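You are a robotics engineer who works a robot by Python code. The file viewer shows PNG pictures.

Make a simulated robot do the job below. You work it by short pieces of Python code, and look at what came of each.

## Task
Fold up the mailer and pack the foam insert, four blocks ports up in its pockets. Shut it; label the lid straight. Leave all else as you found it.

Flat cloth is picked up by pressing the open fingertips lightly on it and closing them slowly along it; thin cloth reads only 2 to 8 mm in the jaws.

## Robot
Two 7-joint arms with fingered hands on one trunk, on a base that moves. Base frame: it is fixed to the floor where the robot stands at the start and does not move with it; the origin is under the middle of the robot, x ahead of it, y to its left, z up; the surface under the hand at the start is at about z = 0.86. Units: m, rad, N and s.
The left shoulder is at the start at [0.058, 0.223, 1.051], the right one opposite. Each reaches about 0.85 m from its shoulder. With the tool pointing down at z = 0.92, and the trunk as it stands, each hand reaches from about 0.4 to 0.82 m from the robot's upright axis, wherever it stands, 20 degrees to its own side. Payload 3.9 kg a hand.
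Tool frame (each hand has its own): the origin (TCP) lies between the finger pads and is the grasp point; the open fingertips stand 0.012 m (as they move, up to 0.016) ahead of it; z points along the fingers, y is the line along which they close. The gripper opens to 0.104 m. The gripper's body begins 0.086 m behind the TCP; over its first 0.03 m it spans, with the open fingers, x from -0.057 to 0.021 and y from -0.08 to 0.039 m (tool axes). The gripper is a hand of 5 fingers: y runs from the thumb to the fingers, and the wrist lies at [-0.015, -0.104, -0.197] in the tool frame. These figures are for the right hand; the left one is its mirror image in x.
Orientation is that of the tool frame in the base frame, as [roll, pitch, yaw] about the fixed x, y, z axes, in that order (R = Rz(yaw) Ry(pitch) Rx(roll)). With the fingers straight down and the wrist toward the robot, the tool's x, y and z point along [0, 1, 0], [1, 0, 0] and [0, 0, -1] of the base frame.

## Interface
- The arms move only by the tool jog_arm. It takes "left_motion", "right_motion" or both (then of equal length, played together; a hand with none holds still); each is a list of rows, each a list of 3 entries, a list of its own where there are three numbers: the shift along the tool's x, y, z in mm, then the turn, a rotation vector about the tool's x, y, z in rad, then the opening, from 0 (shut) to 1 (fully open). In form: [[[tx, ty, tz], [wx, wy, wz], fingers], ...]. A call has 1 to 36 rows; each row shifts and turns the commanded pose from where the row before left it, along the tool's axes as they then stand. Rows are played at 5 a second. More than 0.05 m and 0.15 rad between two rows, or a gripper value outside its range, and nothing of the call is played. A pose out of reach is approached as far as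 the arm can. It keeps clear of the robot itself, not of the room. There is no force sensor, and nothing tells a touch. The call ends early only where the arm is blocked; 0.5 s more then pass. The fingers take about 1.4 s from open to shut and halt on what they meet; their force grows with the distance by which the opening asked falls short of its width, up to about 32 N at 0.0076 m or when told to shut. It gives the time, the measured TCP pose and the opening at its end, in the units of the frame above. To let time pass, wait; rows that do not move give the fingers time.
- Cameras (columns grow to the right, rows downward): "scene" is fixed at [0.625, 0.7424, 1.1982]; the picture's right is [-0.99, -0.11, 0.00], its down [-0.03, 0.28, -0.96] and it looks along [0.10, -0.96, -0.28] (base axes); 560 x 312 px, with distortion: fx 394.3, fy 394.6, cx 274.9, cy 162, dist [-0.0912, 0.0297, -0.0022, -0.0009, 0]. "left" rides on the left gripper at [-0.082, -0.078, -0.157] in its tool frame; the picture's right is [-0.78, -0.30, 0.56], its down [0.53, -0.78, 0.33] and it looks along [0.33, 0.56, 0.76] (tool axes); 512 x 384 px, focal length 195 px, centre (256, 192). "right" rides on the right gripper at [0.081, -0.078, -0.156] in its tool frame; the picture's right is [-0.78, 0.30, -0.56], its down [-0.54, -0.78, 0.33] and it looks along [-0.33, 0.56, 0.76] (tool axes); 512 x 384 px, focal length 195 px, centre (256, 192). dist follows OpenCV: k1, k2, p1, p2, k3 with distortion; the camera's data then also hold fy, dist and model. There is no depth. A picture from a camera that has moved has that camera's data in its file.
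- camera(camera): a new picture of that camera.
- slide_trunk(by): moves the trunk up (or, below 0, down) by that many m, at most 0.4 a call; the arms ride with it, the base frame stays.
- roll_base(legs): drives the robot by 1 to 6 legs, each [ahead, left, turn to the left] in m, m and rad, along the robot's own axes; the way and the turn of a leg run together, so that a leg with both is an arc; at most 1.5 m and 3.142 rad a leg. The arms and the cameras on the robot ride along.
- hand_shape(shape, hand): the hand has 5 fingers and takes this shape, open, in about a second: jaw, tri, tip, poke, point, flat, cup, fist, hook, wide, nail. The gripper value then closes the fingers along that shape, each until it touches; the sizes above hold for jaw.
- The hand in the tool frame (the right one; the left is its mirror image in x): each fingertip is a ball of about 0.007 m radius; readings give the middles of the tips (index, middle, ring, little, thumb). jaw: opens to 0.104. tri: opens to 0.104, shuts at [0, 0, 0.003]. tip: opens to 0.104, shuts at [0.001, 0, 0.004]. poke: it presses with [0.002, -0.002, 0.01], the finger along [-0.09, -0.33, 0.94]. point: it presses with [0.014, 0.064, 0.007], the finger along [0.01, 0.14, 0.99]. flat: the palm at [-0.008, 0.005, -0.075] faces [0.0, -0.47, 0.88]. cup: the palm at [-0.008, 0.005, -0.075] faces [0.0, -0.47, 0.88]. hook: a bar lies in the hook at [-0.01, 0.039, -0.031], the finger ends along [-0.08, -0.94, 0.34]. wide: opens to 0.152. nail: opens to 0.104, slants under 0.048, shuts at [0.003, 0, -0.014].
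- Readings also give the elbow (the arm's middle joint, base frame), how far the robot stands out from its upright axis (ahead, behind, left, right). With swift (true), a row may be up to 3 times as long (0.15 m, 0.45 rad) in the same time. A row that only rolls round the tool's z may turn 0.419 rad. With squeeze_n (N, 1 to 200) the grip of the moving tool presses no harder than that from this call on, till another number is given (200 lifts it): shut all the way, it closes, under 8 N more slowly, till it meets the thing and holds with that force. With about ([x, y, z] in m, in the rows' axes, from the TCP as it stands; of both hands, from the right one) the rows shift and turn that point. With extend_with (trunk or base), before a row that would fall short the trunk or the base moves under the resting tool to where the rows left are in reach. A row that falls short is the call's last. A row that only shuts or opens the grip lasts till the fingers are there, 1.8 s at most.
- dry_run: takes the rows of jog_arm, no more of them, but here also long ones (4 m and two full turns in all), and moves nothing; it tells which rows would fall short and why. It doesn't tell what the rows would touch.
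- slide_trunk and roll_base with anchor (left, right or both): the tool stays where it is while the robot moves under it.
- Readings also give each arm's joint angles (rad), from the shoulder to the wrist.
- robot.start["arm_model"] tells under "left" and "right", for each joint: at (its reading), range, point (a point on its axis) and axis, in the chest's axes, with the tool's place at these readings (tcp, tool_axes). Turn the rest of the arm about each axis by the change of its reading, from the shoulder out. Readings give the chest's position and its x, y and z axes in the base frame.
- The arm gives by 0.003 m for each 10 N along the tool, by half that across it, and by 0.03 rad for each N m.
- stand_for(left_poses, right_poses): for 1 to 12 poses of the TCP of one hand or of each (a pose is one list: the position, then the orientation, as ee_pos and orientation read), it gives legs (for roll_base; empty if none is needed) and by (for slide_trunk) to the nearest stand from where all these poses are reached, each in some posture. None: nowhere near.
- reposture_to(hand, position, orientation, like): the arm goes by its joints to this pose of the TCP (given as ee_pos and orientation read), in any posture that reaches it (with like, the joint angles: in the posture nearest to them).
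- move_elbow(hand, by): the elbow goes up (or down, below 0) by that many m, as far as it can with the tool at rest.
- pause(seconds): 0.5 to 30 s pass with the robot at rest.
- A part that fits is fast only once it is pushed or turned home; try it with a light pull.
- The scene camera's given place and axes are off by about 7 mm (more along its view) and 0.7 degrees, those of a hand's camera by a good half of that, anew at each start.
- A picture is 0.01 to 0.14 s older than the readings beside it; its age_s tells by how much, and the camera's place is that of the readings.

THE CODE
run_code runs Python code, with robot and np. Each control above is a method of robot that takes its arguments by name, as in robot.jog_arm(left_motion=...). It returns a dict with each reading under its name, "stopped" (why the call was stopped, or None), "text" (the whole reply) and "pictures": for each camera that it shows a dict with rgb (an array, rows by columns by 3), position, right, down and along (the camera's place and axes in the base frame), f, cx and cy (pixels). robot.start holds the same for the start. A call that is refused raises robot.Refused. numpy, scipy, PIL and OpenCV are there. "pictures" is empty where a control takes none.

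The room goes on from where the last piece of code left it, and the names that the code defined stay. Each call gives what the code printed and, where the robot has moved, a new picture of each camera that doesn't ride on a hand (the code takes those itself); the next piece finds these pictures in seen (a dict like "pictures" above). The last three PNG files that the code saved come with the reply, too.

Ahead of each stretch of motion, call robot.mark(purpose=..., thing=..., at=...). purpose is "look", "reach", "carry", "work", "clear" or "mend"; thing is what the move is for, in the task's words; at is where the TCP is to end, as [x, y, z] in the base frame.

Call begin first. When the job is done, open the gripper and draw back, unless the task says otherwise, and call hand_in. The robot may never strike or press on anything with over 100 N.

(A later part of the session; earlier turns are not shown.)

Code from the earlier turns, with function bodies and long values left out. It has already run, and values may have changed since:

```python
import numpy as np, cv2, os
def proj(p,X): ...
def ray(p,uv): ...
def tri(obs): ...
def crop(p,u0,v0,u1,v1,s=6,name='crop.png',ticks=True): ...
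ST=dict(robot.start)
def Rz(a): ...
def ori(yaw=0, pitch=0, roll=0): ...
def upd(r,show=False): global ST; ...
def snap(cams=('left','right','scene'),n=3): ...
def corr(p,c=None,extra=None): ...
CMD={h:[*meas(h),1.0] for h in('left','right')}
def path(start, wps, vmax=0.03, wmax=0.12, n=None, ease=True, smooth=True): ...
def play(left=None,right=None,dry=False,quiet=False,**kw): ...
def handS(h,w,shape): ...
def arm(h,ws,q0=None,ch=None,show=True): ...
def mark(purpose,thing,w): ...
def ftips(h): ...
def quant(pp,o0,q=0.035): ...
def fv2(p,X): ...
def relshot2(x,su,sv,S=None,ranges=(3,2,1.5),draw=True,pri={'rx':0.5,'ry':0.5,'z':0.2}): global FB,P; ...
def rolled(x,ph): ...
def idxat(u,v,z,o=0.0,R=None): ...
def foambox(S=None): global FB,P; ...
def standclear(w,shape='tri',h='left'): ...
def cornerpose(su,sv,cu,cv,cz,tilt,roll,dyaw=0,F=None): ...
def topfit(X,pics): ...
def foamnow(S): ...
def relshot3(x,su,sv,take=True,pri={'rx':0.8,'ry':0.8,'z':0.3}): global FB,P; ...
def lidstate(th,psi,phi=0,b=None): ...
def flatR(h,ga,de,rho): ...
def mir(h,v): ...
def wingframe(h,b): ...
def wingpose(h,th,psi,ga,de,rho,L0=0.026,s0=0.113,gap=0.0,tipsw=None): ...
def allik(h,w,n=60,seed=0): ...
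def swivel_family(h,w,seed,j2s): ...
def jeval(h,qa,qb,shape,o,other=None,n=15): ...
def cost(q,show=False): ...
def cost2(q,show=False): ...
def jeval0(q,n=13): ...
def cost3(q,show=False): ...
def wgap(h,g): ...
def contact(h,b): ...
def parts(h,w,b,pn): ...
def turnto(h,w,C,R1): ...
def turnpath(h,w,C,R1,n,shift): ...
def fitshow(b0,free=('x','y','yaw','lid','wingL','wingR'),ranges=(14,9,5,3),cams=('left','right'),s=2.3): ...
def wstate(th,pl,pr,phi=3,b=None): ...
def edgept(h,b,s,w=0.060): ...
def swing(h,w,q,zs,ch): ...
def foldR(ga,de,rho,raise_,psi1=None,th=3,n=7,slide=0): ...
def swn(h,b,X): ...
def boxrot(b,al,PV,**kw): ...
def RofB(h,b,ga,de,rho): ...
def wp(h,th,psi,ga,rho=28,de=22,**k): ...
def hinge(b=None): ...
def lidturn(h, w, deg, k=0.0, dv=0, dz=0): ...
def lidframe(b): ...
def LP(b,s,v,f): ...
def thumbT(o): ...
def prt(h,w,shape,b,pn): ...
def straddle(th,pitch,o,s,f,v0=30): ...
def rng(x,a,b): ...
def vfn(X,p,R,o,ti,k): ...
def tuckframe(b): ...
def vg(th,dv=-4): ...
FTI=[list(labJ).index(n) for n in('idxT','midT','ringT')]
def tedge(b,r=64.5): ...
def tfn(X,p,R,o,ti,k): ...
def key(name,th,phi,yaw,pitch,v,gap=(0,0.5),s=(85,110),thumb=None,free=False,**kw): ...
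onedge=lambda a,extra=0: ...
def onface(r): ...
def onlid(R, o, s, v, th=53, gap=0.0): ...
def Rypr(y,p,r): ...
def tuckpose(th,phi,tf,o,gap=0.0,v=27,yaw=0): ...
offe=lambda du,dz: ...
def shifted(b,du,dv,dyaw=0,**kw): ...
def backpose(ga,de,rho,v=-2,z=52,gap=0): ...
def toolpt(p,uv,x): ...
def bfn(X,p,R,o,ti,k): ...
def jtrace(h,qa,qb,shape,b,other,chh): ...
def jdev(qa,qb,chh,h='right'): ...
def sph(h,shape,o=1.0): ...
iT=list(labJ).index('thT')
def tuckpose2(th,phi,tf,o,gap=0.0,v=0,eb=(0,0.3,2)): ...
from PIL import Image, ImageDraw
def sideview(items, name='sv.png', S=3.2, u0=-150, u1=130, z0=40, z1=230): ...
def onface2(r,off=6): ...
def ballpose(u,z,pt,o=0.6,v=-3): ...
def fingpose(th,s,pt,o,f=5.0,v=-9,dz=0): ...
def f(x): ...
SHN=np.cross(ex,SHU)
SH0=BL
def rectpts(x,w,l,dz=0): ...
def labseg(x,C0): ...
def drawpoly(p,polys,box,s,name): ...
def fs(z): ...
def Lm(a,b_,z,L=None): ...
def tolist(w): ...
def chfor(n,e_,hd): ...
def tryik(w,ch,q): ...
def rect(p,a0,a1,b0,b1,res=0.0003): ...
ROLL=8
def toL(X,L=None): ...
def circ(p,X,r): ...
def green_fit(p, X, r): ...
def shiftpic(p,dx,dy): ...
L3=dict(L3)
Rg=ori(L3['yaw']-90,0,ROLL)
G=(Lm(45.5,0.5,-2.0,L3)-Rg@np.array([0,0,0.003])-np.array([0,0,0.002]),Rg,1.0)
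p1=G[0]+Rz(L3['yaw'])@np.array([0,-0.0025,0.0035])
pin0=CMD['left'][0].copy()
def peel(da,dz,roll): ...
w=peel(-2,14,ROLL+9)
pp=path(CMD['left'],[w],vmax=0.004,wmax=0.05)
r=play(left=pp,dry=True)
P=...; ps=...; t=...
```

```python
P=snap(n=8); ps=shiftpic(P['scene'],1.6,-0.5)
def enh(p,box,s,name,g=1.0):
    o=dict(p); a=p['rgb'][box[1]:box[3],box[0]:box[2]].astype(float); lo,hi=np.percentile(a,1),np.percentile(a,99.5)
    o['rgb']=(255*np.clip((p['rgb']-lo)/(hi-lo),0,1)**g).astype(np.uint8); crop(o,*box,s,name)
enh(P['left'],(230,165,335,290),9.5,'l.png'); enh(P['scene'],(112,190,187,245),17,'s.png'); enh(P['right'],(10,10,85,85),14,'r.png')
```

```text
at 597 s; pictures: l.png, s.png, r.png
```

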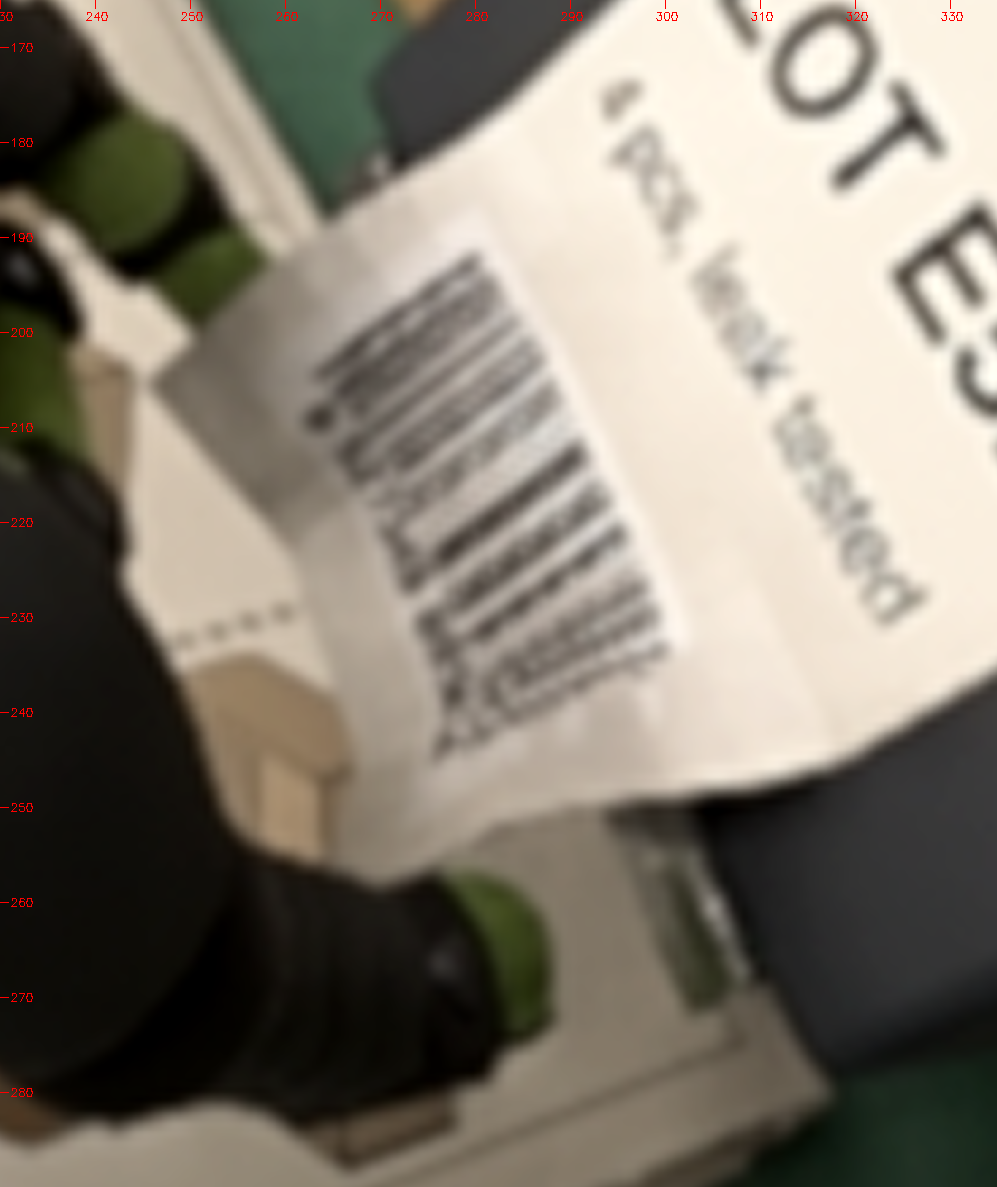

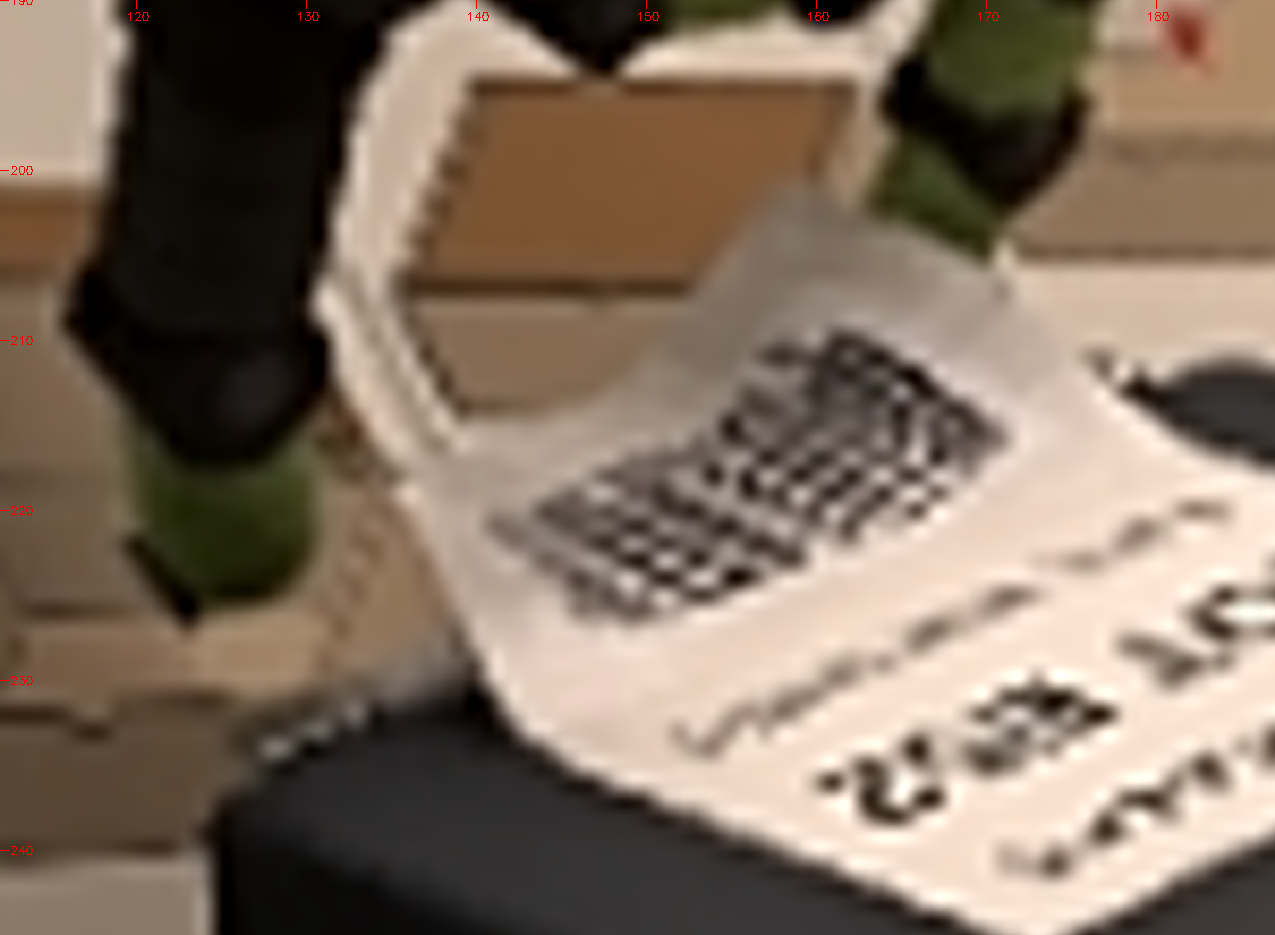

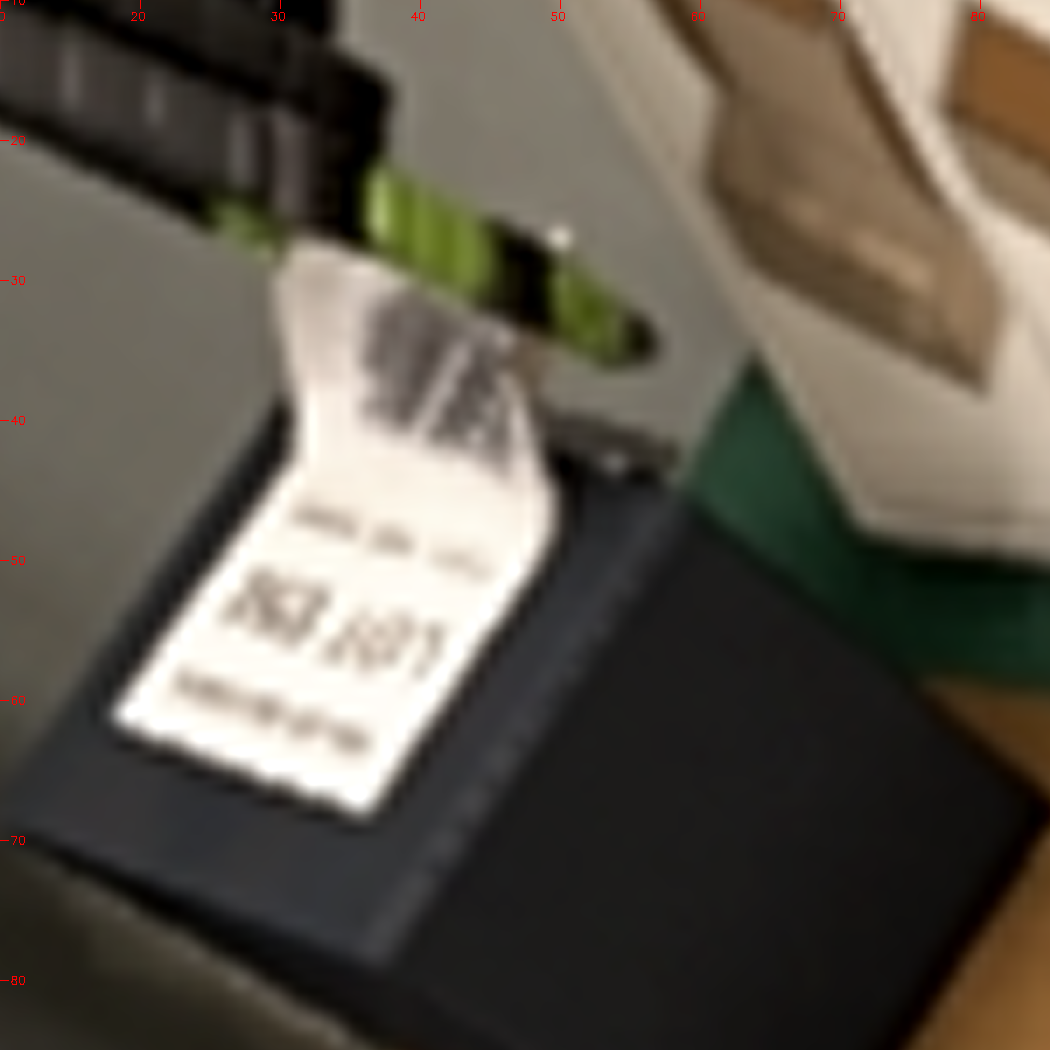

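```python
qs=corr(ps); ql=corr(P['left']); qr=corr(P['right'])
def epi(uv_s):
    r_=ray(qs,uv_s)[0]; X=np.array([qs['position']+r_*s for s in np.linspace(0.55,0.70,16)]); return X
for nm,a,b_ in(('far right',(158.5,200.3),(246,205.5)),('far left',(135,218.5),(266,260)),('kink',(148,214),(261,222)),('front left',(143,233.5),(318,245.5)),('barcode FR',(161.5,209.5),(262.5,205)),('barcode NR',(171.3,215.5),(280,192)),('barcode FL',(140.5,220.5),(276,244.5))):
    X,res=tri([(qs,a),(ql,b_)]); print(nm,toL(X,L3).round(1),res,proj(qr,X[None]).round(1))
print(toL(ftips('left')[[0,4]],L3).round(1),proj(qr,ftips('left')[[0,4]]).round(1))
X=epi((135,218.5)); print(np.c_[proj(ql,X),toL(X,L3)].round(1))
```

```text
far right [ 51.4 -31.6  19.6] [array([ 0.3, -0.1]), array([-0. ,  0.4])] [[50.  26.9]]
far left [52.6 22.4  8.9] [array([-3.9, -1.1]), array([ 2.9, -5.8])] [[42.2 27.1]]
kink [ 57.7 -14.9   0.1] [array([ 1.2, -0.1]), array([-0.2,  1.7])] [[55.7 31.3]]
front left [ 5.7 37.2  0.8] [array([0.3, 0. ]), array([-0.1,  0.5])] [[32.9 42.6]]
barcode FR [ 38.6 -25.3   8.7] [array([ 0.1, -0. ]), array([-0. ,  0.2])] [[50.7 34.4]]
barcode NR [ 14.8 -24.7   4.5] [array([ 0.3, -0.1]), array([0.1, 0.6])] [[47.4 43. ]]
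barcode FL [42.9 15.3  3.7] [array([-1.2, -0.1]), array([ 0.6, -1.9])] [[44.1 32.3]]
[[ 45.3 -40.5  11.8]
 [ 44.6  38.1  11.8]] [[54.4 32.3]
 [35.6 27.3]]
[[334.5 272.6 -18.7  64.3  40.2]
 [322.8 268.1 -11.   59.1  36.4]
 [312.9 264.3  -3.4  53.9  32.6]
 [304.4 261.    4.3  48.7  28.8]
 [297.  258.1  11.9  43.5  24.9]
 [290.6 255.6  19.5  38.3  21.1]
 [284.9 253.4  27.2  33.1  17.3]
 [279.8 251.5  34.8  27.9  13.5]
 [275.2 249.7  42.5  22.7   9.7]
 [271.1 248.1  50.1  17.5   5.8]
 [267.4 246.7  57.7  12.3   2. ]
 [264.1 245.4  65.4   7.1  -1.8]
 [261.  244.2  73.    1.9  -5.6]
 [258.2 243.1  80.7  -3.3  -9.4]
 [255.6 242.1  88.3  -8.5 -13.3]
 [253.2 241.2  95.9 -13.7 -17.1]]
at 597 s; pictures: none, as the robot has not moved
```

```python
def Lpose(a,z,pt,o,b=-1,L=None,ref='f'):
    L=L or L3; R=ori(L['yaw'],pt,0); C=sph('left','tri',o)[0]; f_=C[FTI[:2]].mean(0)*[0,1,1] if ref=='f' else np.array([0,0,0.0035])
    return (Lm(a,b,z,L)-R@f_,R,o)
def sideL(items,name='sv.png',S=2.6,a0=-90,a1=150,z0=-30,z1=130):
    W_=int((a1-a0)*S);H_=int((z1-z0)*S); ims=[]
    for w,t in items:
        im=Image.new('RGB',(W_,H_),'white'); D=ImageDraw.Draw(im); f=lambda a,z:((a-a0)*S,(z1-z)*S)
        D.rectangle([f(-82,-1),f(23,-30)],outline=(0,0,0)); D.line([f(23,-1),f(33,-1)],fill=(90,90,90),width=3); D.line([f(-57,0),f(57,0)],fill=(220,0,0),width=2)
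        D.line([f(130-0.558*30,-30),f(130+0.558*130,130)],fill=(0,0,0))
        X,r,lab=handS('left',w,'tri')
        for x_,r_,l in zip(toL(X,L3),r,lab):
            x,y=f(x_[0],x_[2]); rr=r_*1000*S
            D.ellipse([x-rr,y-rr,x+rr,y+rr],outline=(0,150,0) if l.startswith('th') else (0,0,200) if l[:3] in('idx','mid') else (170,170,170))
        D.text((5,5),t,fill=(0,0,0)); ims.append(np.array(im))
    if len(ims)%2: ims.append(np.full_like(ims[0],255))
    Image.fromarray(np.vstack([np.hstack(ims[i:i+2]) for i in range(0,len(ims),2)])).save(name)
PP=-25
WS=[Lpose(69,30,PP+5,0.5),Lpose(69,-9.5,PP,0.4),Lpose(53,-9.5,PP,0.4),Lpose(50,5,PP,0.33),Lpose(44,12,PP,0.15),Lpose(39,14.5,PP,0.0)]
sideL([(w,str(i)) for i,w in enumerate(WS)])
for w in WS:
    X,r,lab=handS('left',w,'tri'); C=sph('left','tri',w[2])[0]; print('tcp',toL(w[0],L3).round(1),'thumb',toL(w[0]+w[1]@C[iT],L3).round(1),'sheet gap',int((((X-SH0)@SHN)-r).min()*1000))
c=CMD['left']
HV=Lpose(64,48,-15,1.0)
WT=[(c[0]+np.array([0,0,0.03])+Rz(L3['yaw'])@[-0.005,0,0],ori(L3['yaw']-80,-2,14),1.0),HV]
pp=path(c,WT,vmax=0.02,wmax=0.14); print(len(pp),toL(HV[0],L3).round(1))
print('sheet gap',[int(((handS('left',w,'tri')[0]-SH0)@SHN-handS('left',w,'tri')[1]).min()*1000) for w in pp])
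arm('left',pp[::4]+[pp[-1]]+WS[:3]+WS[-1:]);
play(left=pp+WS,dry=True);
```

```text
tcp [39.4 -1.  45. ] thumb [ 20.4  -1.  108.4] sheet gap 46
tcp [45.5 -1.   5.9] thumb [34.1 -1.  69.7] sheet gap 22
tcp [29.5 -1.   5.9] thumb [18.1 -1.  69.7] sheet gap 36
tcp [29.8 -1.  18.8] thumb [19.8 -1.  82. ] sheet gap 45
tcp [32.3 -1.  21.9] thumb [25.9 -1.  83.4] sheet gap 51
tcp [34.3 -1.  21.1] thumb [30.9 -1.  81.2] sheet gap 55
16 [ 8.  -1.  67.1]
sheet gap [67, 74, 79, 80, 77, 74, 72, 69, 68, 65, 63, 62, 62, 63, 63, 64]
left [ 1.3   1.13 -1.15  1.02  2.02 -1.32 -1.63] err 0.0 0.0 elbB [-252.  697.  280.] wrB [ 51. 702. 294.]
left [ 1.37  1.2  -1.18  1.2   1.87 -1.24 -1.14] err 0.0 0.0 elbB [-267.  711.  295.] wrB [ 32. 680. 332.]
left [ 1.42  1.24 -1.22  1.36  1.62 -1.2  -0.44] err 0.0 0.0 elbB [-278.  718.  304.] wrB [ 14. 651. 350.]
left [ 1.47  1.22 -1.25  1.43  1.4  -1.33  0.21] err 0.0 0.0 elbB [-272.  715.  308.] wrB [ 11. 623. 363.]
left [ 1.49  1.21 -1.26  1.43  1.34 -1.41  0.44] err 0.0 0.0 elbB [-267.  711.  310.] wrB [ 14. 613. 366.]
left [ 1.49  1.05 -1.29  1.17  1.35 -1.44  0.32] err 0.0 0.0 elbB [-229.  680.  305.] wrB [ 64. 615. 347.]
left [ 1.45  0.97 -1.31  1.    1.37 -1.43  0.25] err 0.0 0.0 elbB [-210.  659.  293.] wrB [ 90. 616. 310.]
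left [ 1.43  1.02 -1.31  1.11  1.38 -1.44  0.3 ] err 0.0 0.0 elbB [-223.  673.  293.] wrB [ 74. 615. 310.]
left [ 1.46  1.01 -1.3   1.08  1.37 -1.47  0.28] err 0.0 0.0 elbB [-219.  669.  298.] wrB [ 78. 615. 325.]
left [ 1.46  1.01 -1.3   1.08  1.37 -1.47  0.28] err 0.0 0.0 elbB [-219.  669.  298.] wrB [ 78. 615. 325.]
22 rows: ['every row is in reach']
at 597 s; pictures: scene, sv.png
```

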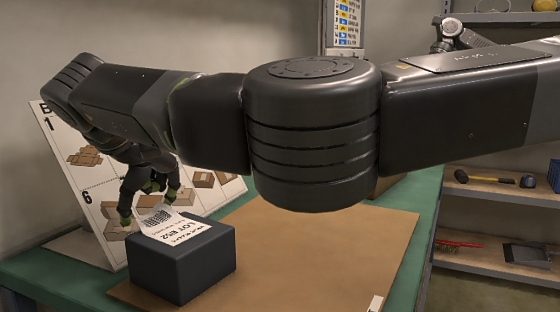

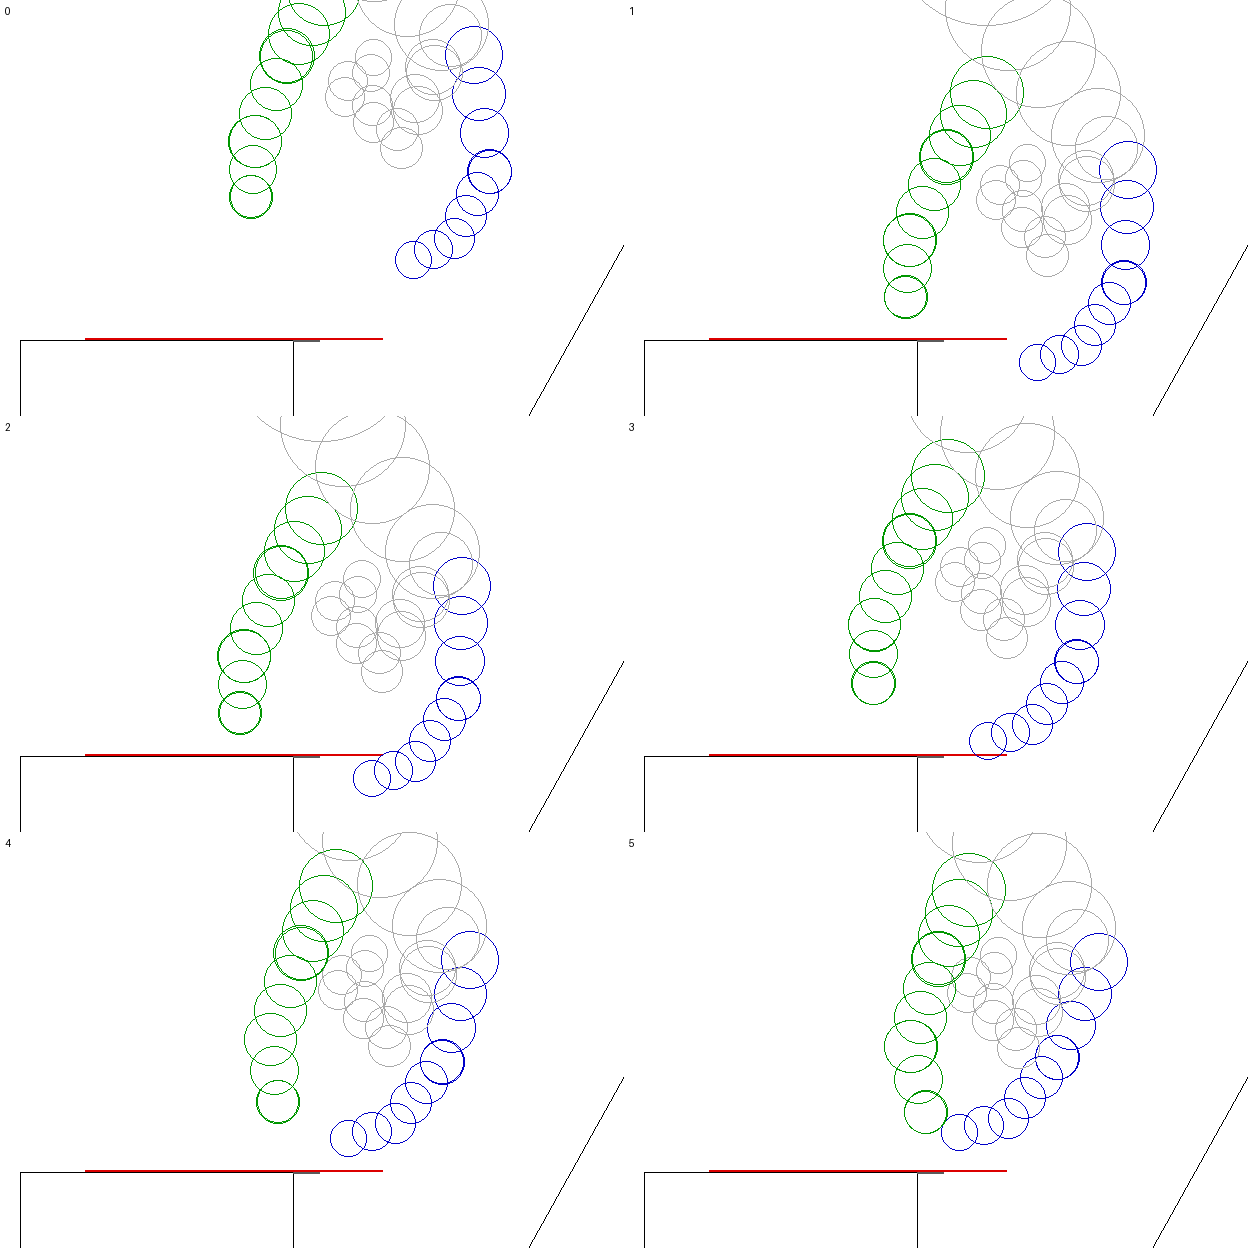

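```python
pp=[(w[0],w[1],1.0) for w in pp]
mark('mend','label',HV)
play(left=pp,squeeze_n=10)
r=upd(robot.hand_shape(shape='tri',hand='left')); CMD['left'][2]=1.0; print(np.array(ST['left_fingertips'])*1000)
P=snap(n=5); t=ftips('left'); print(toL(t,L3).round(1))
drawpoly(P['left'],[rectpts(L3,L3['w'],L3['l']),circ(P['left'],t[0],0.007),circ(P['left'],t[4],0.008)],(190,110,430,340),5,'l.png')
ps=shiftpic(P['scene'],1.6,-0.5); drawpoly(ps,[rectpts(L3,L3['w'],L3['l']),circ(ps,t[0],0.007),circ(ps,t[4],0.008)],(85,145,235,265),8.5,'s.png')
```

```text
left tcpB [ 65.2 601.7 147.7] err [ 1.1  1.7 -0.5] rot [ 0.   0.2 -0.2] open 0.104 | idx [121.1 603.4 130.9] thumb [  7.1 599.8 161. ] | tool [-0.0001, 0.0584, 0.0015] [0.0001, -0.0596, 0.0024] elb [0.6255, 0.4649, 1.1741]
[[ -7.8  58.    1.5]
 [  8.6  52.8   3.9]
 [ 26.   -7.  -56.5]
 [ 35.2  -8.  -62.2]
 [  0.1 -59.6   2.4]]
[[ 64.8  -7.   49.7]
 [ 59.2   9.4  48.7]
 [ 17.4  27.1 122.7]
 [ 17.9  36.3 128.4]
 [-48.9   1.3  79.7]]
at 601 s; pictures: scene, l.png, s.png
```

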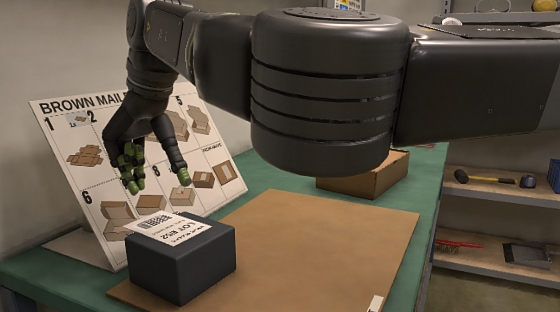

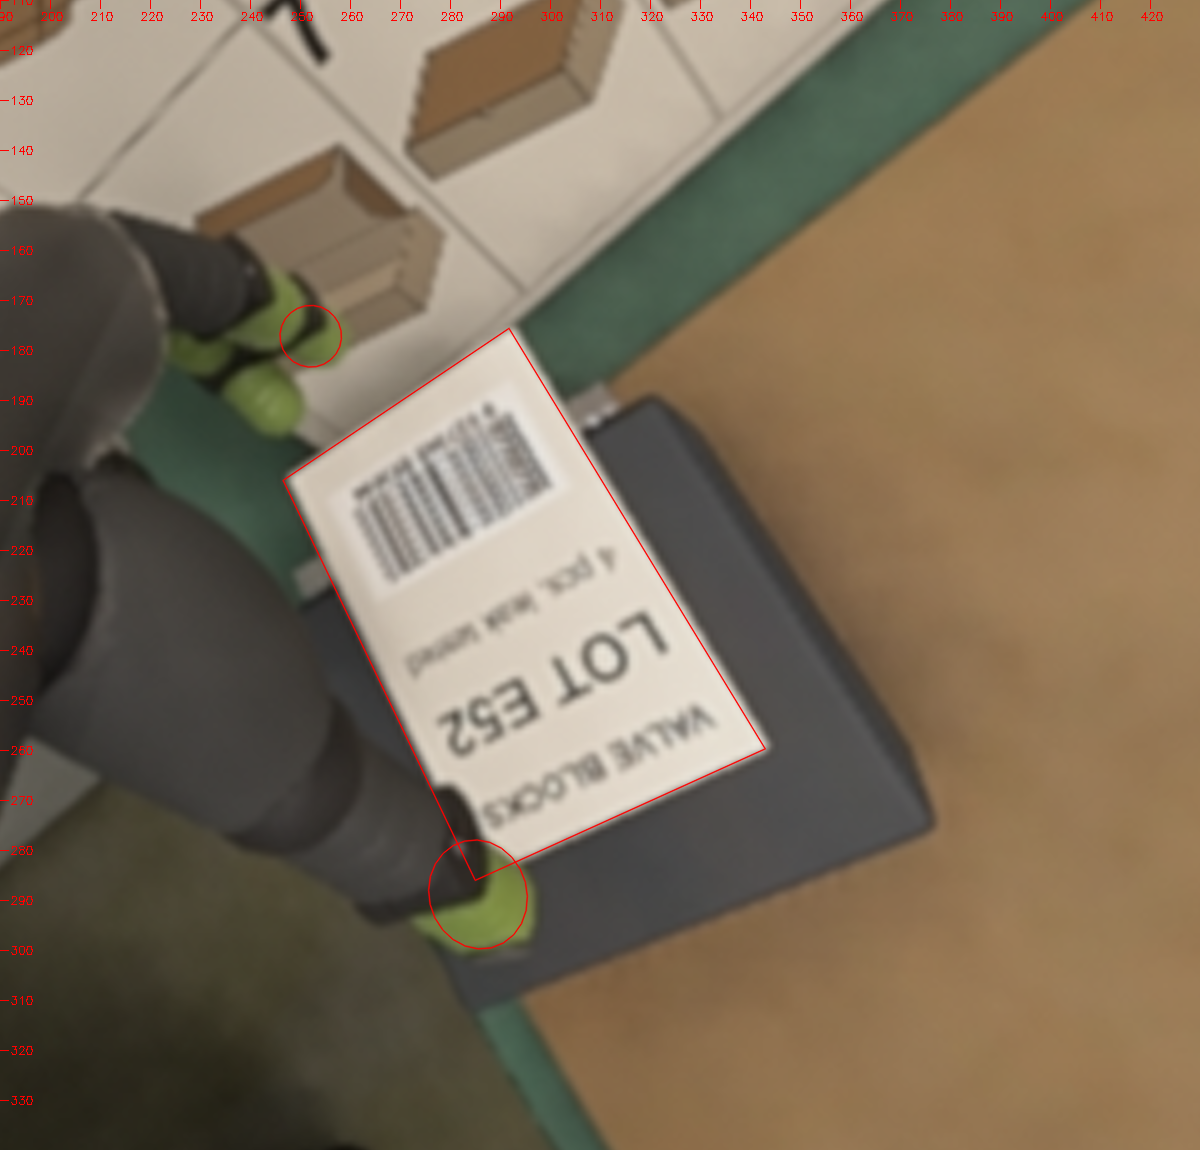

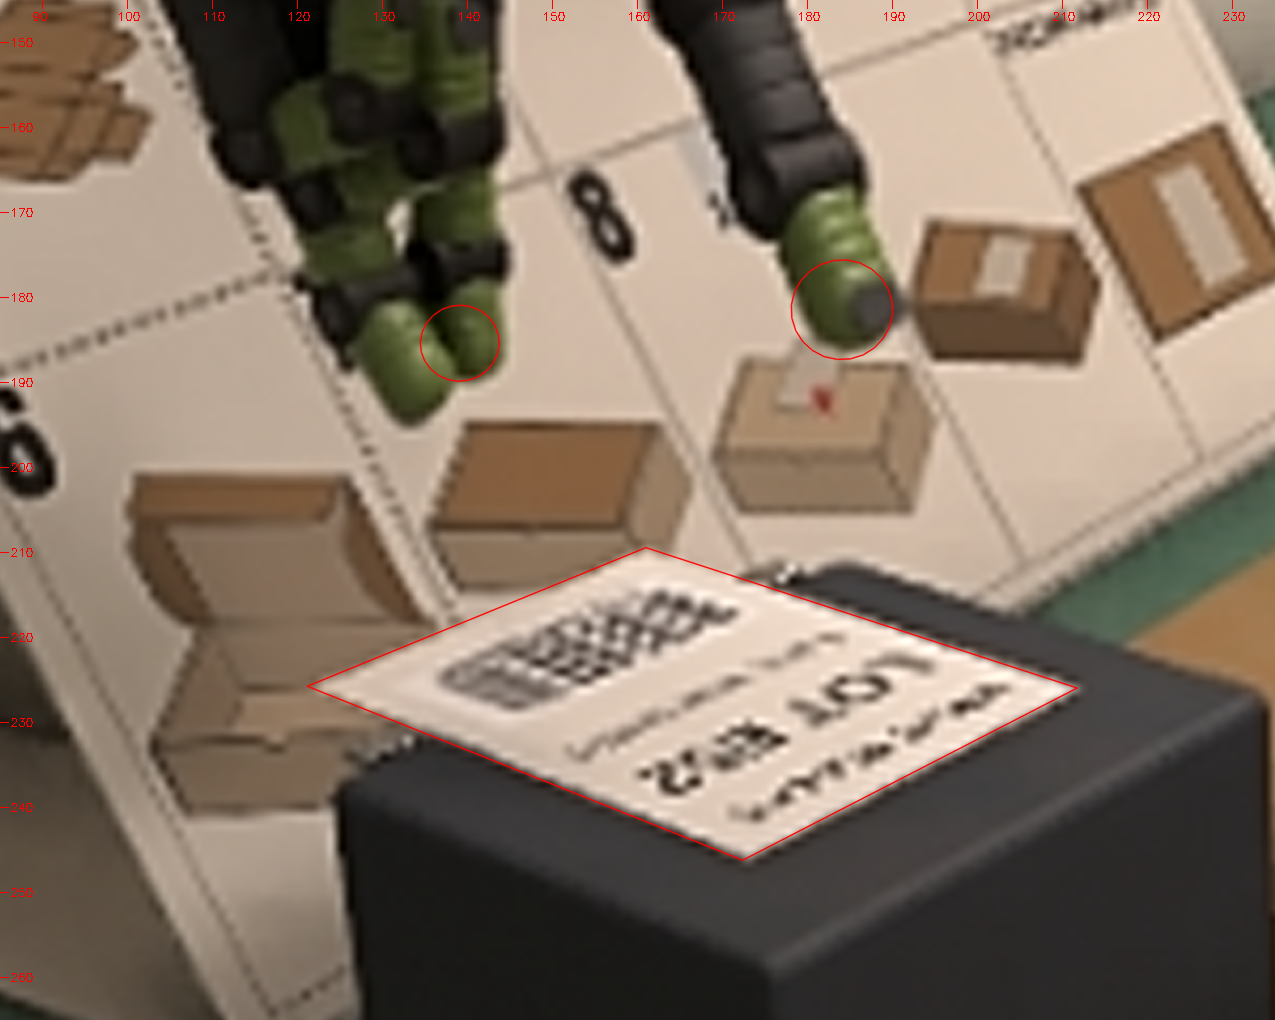

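```python
PP=-30
W=[Lpose(69,28,-25,0.5,b=-0.5),Lpose(69,10,PP,0.33,b=-0.5)]
pp=quant(path(CMD['left'],W,vmax=0.015,wmax=0.08),1.0,q=0.04); print([round(w[2],2) for w in pp])
print('sheet gap',[int(((handS('left',w,'tri')[0]-SH0)@SHN-handS('left',w,'tri')[1]).min()*1000) for w in pp])
r=play(left=pp,dry=True)
def lview(zoom=True):
    global P,ps,t
    P=snap(n=5); t=ftips('left'); print(toL(t[[0,1,4]],L3).round(1),(np.array(ST['left_fingertips'])[[0,1,4]]*1000).round(1).tolist(),ST['time'])
    cs=lambda p:[rectpts(L3,L3['w'],L3['l']),circ(p,t[0],0.007),circ(p,t[1],0.007),circ(p,t[4],0.008)]
    drawpoly(P['left'],cs(P['left']),(200,130,400,340),5.3,'l.png')
    ps=shiftpic(P['scene'],1.6,-0.5); drawpoly(ps,cs(ps),(85,155,235,265),8.5,'s.png')
if 'every row' in r['text']:
    mark('reach','label',W[-1]); play(left=pp,squeeze_n=6); lview()
```

```text
[0.95, 0.83, 0.7, 0.58, 0.46, 0.37, 0.33]
sheet gap [62, 57, 51, 45, 39, 31, 27]
7 rows: ['every row is in reach']
left tcpB [106.2 603.6 106.1] err [ 0.1  1.6 -0.5] rot [-0.   0.3 -0.1] open 0.0382 | idx [125.8 595.6  89.7] thumb [ 81.  602.7 117.5] | tool [-0.0086, 0.025, 0.0045] [-0.0001, -0.0275, 0.0028] elb [0.6537, 0.3601, 1.17]
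[[69.5 -7.6  8.6]
 [70.  10.5  8.8]
 [25.1  1.1 36.5]] [[-8.6, 25.0, 4.5], [9.5, 25.2, 4.1], [-0.1, -27.5, 2.8]] 603.1
at 603 s; pictures: scene, l.png, s.png
```

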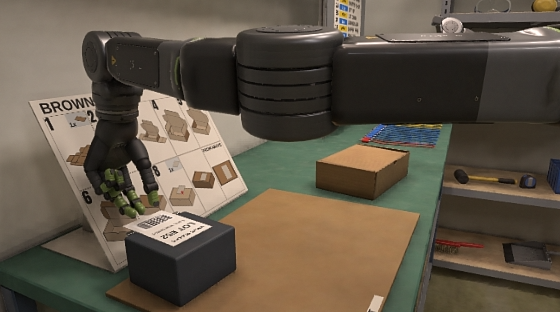

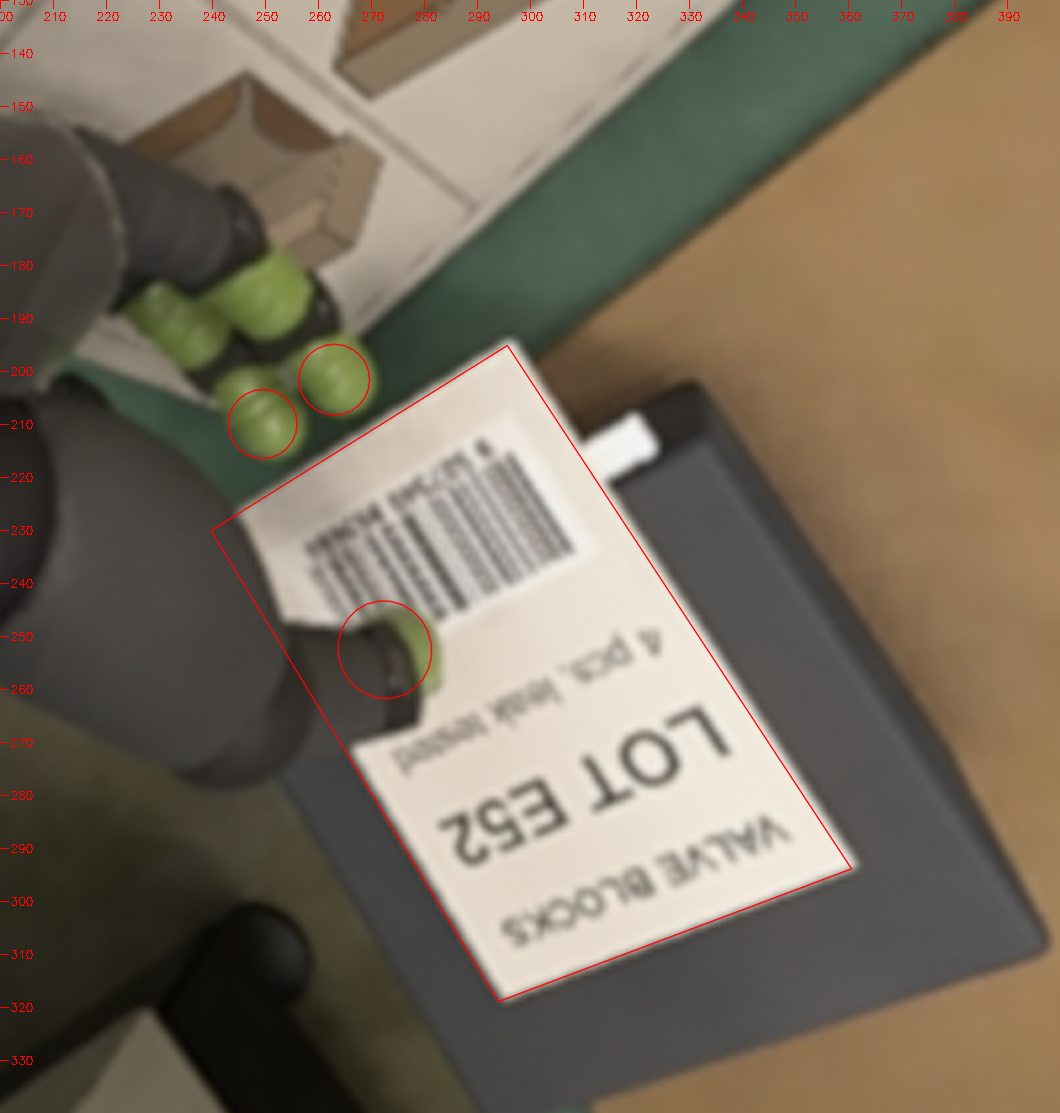

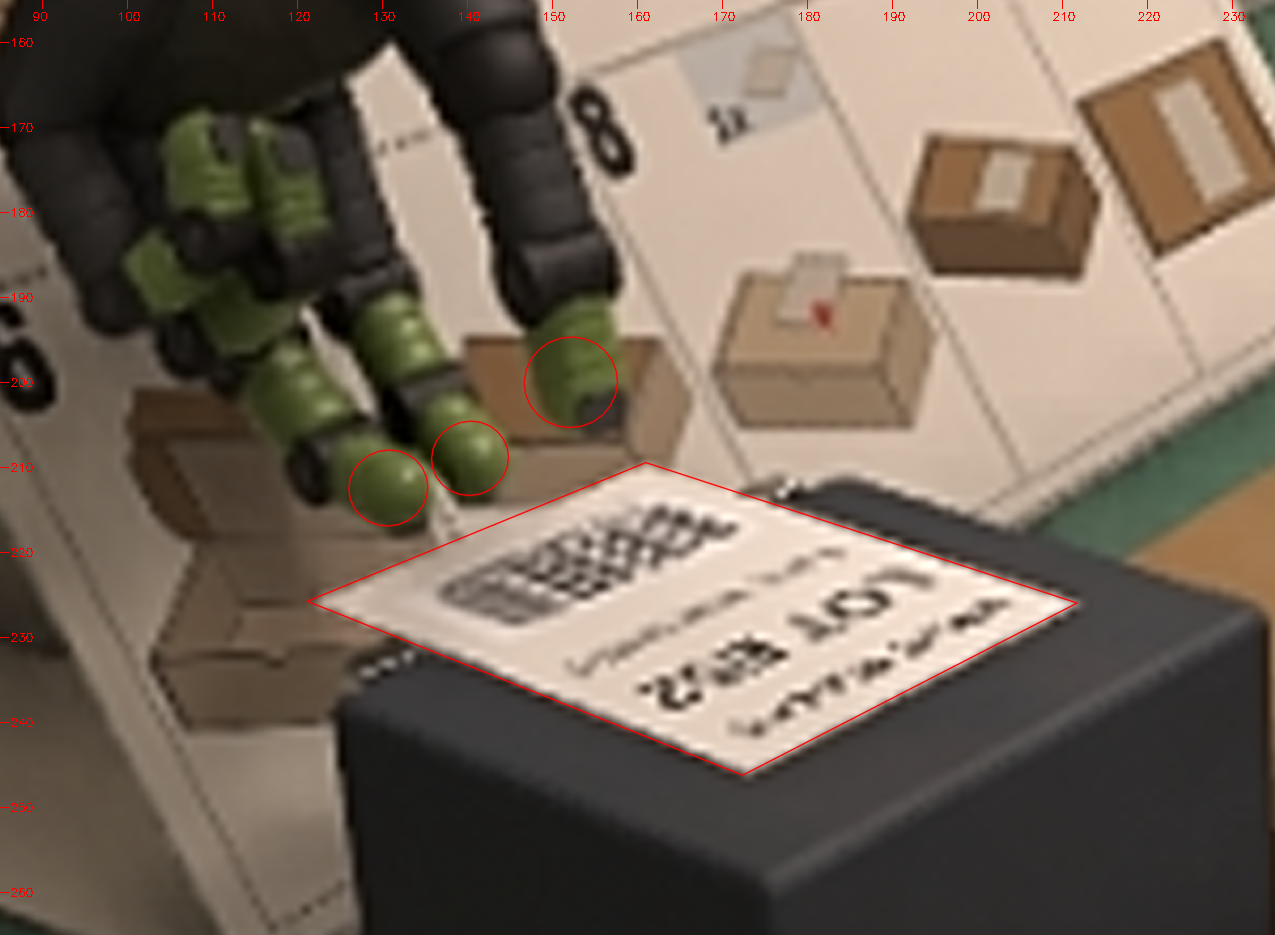

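```python
W=[Lpose(68.5,-5,PP,0.33,b=-1.5),Lpose(64,-10.5,PP,0.33,b=-1.5),Lpose(48,-10.5,PP,0.33,b=-1.5)]
pp=path(CMD['left'],W,vmax=0.006,wmax=0.08)
print('sheet gap',[int(((handS('left',w,'tri')[0]-SH0)@SHN-handS('left',w,'tri')[1]).min()*1000) for w in pp])
r=play(left=pp,dry=True)
if 'every row' in r['text']:
    mark('reach','label',W[-1]); play(left=pp); lview()
```

```text
sheet gap [26, 24, 22, 20, 21, 25, 29, 34, 35]
9 rows: ['every row is in reach']
left tcpB [ 86.3 598.7  86.3] err [ 1.2 -1.5  0.2] rot [-0.   0.2 -0.2] open 0.0349 | idx [106.3 590.3  71.4] thumb [ 62.5 598.4  96.9] | tool [-0.0091, 0.0245, 0.003] [0.0005, -0.0259, 0.0028] elb [0.6514, 0.3877, 1.1593]
[[ 49.9 -12.2  -9.6]
 [ 49.1   6.4 -10. ]
 [  6.4  -2.4  15.8]] [[-9.1, 24.5, 3.0], [9.5, 24.0, 3.7], [0.5, -25.9, 2.8]] 605.2
at 605 s; pictures: scene, l.png, s.png
```

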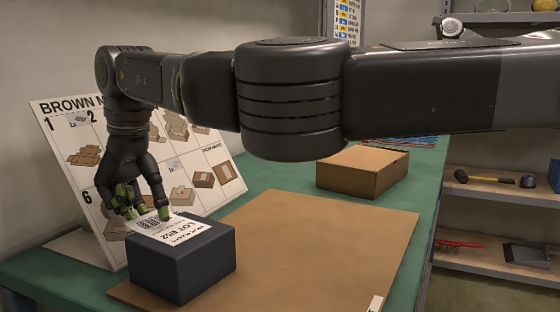

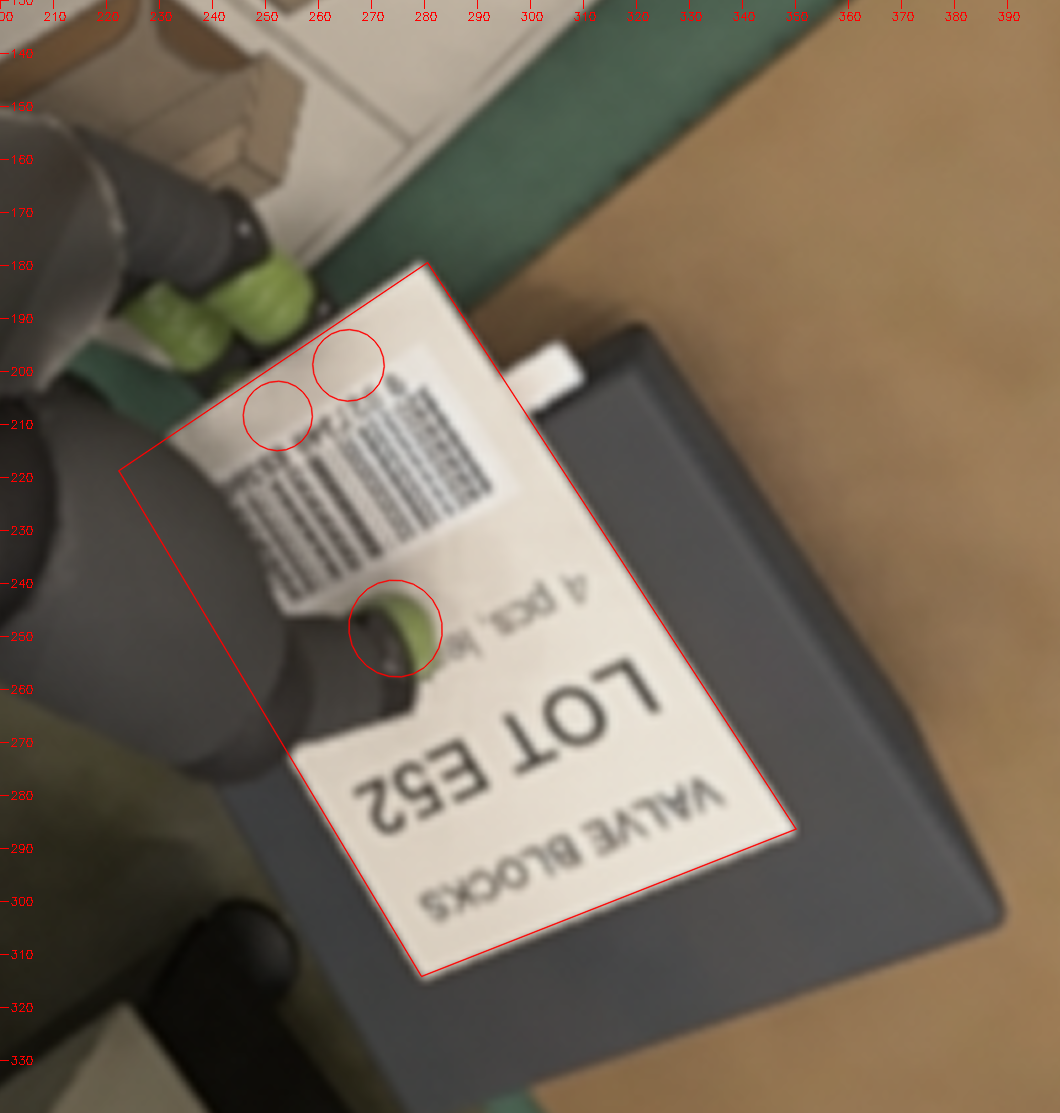

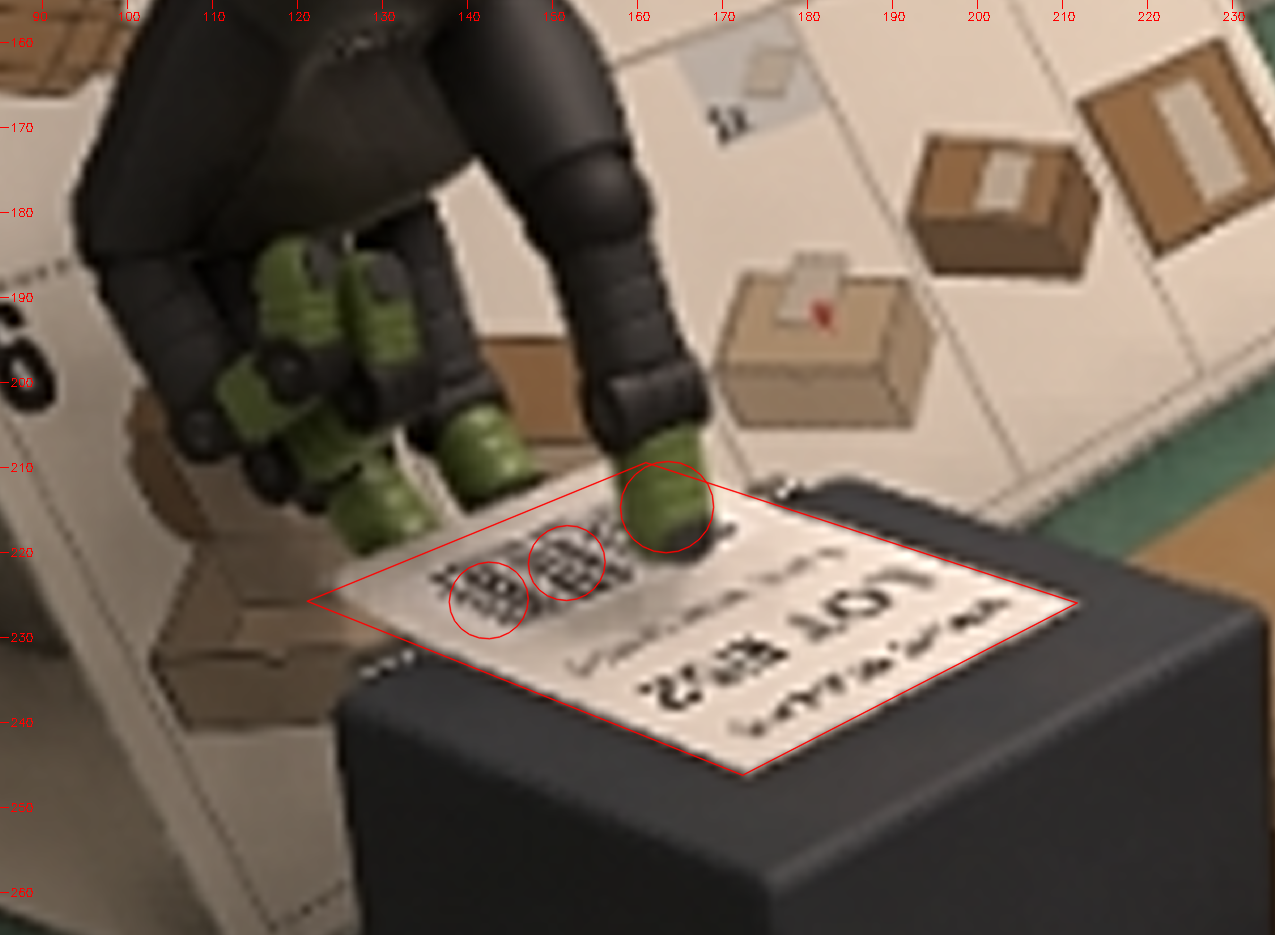

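```python
W=[Lpose(47,0,PP,0.28,b=0),Lpose(43,7,PP,0.16,b=0.3),Lpose(37,11.5,PP,0.0,b=0.5)]
pp=quant(path(CMD['left'],W,vmax=0.005,wmax=0.08),0.33,q=0.04); pp+=[pp[-1]]*2; print([round(w[2],2) for w in pp])
r=play(left=pp,dry=True)
if 'every row' in r['text']:
    mark('reach','label',W[-1]); play(left=pp,squeeze_n=8); lview()
```

```text
[0.33, 0.33, 0.28, 0.17, 0.06, 0.0, 0.0, 0.0]
8 rows: ['every row is in reach']
left tcpB [ 89.5 602.2  98.7] err [ 0.6 -0.2 -0.8] rot [-0.1  0.2 -0.1] open 0.0001 | idx [ 90.2 593.1  93.4] thumb [ 82.1 602.3  99.7] | tool [-0.0091, 0.003, 0.0044] [0.0004, -0.0069, 0.0029] elb [0.6514, 0.3848, 1.1655]
[[33.9 -8.8 12.4]
 [35.1  9.2 13. ]
 [26.1  0.7 18.6]] [[-9.1, 3.0, 4.4], [8.9, 3.7, 3.2], [0.4, -6.9, 2.9]] 608.3
at 608 s; pictures: scene, l.png, s.png
```

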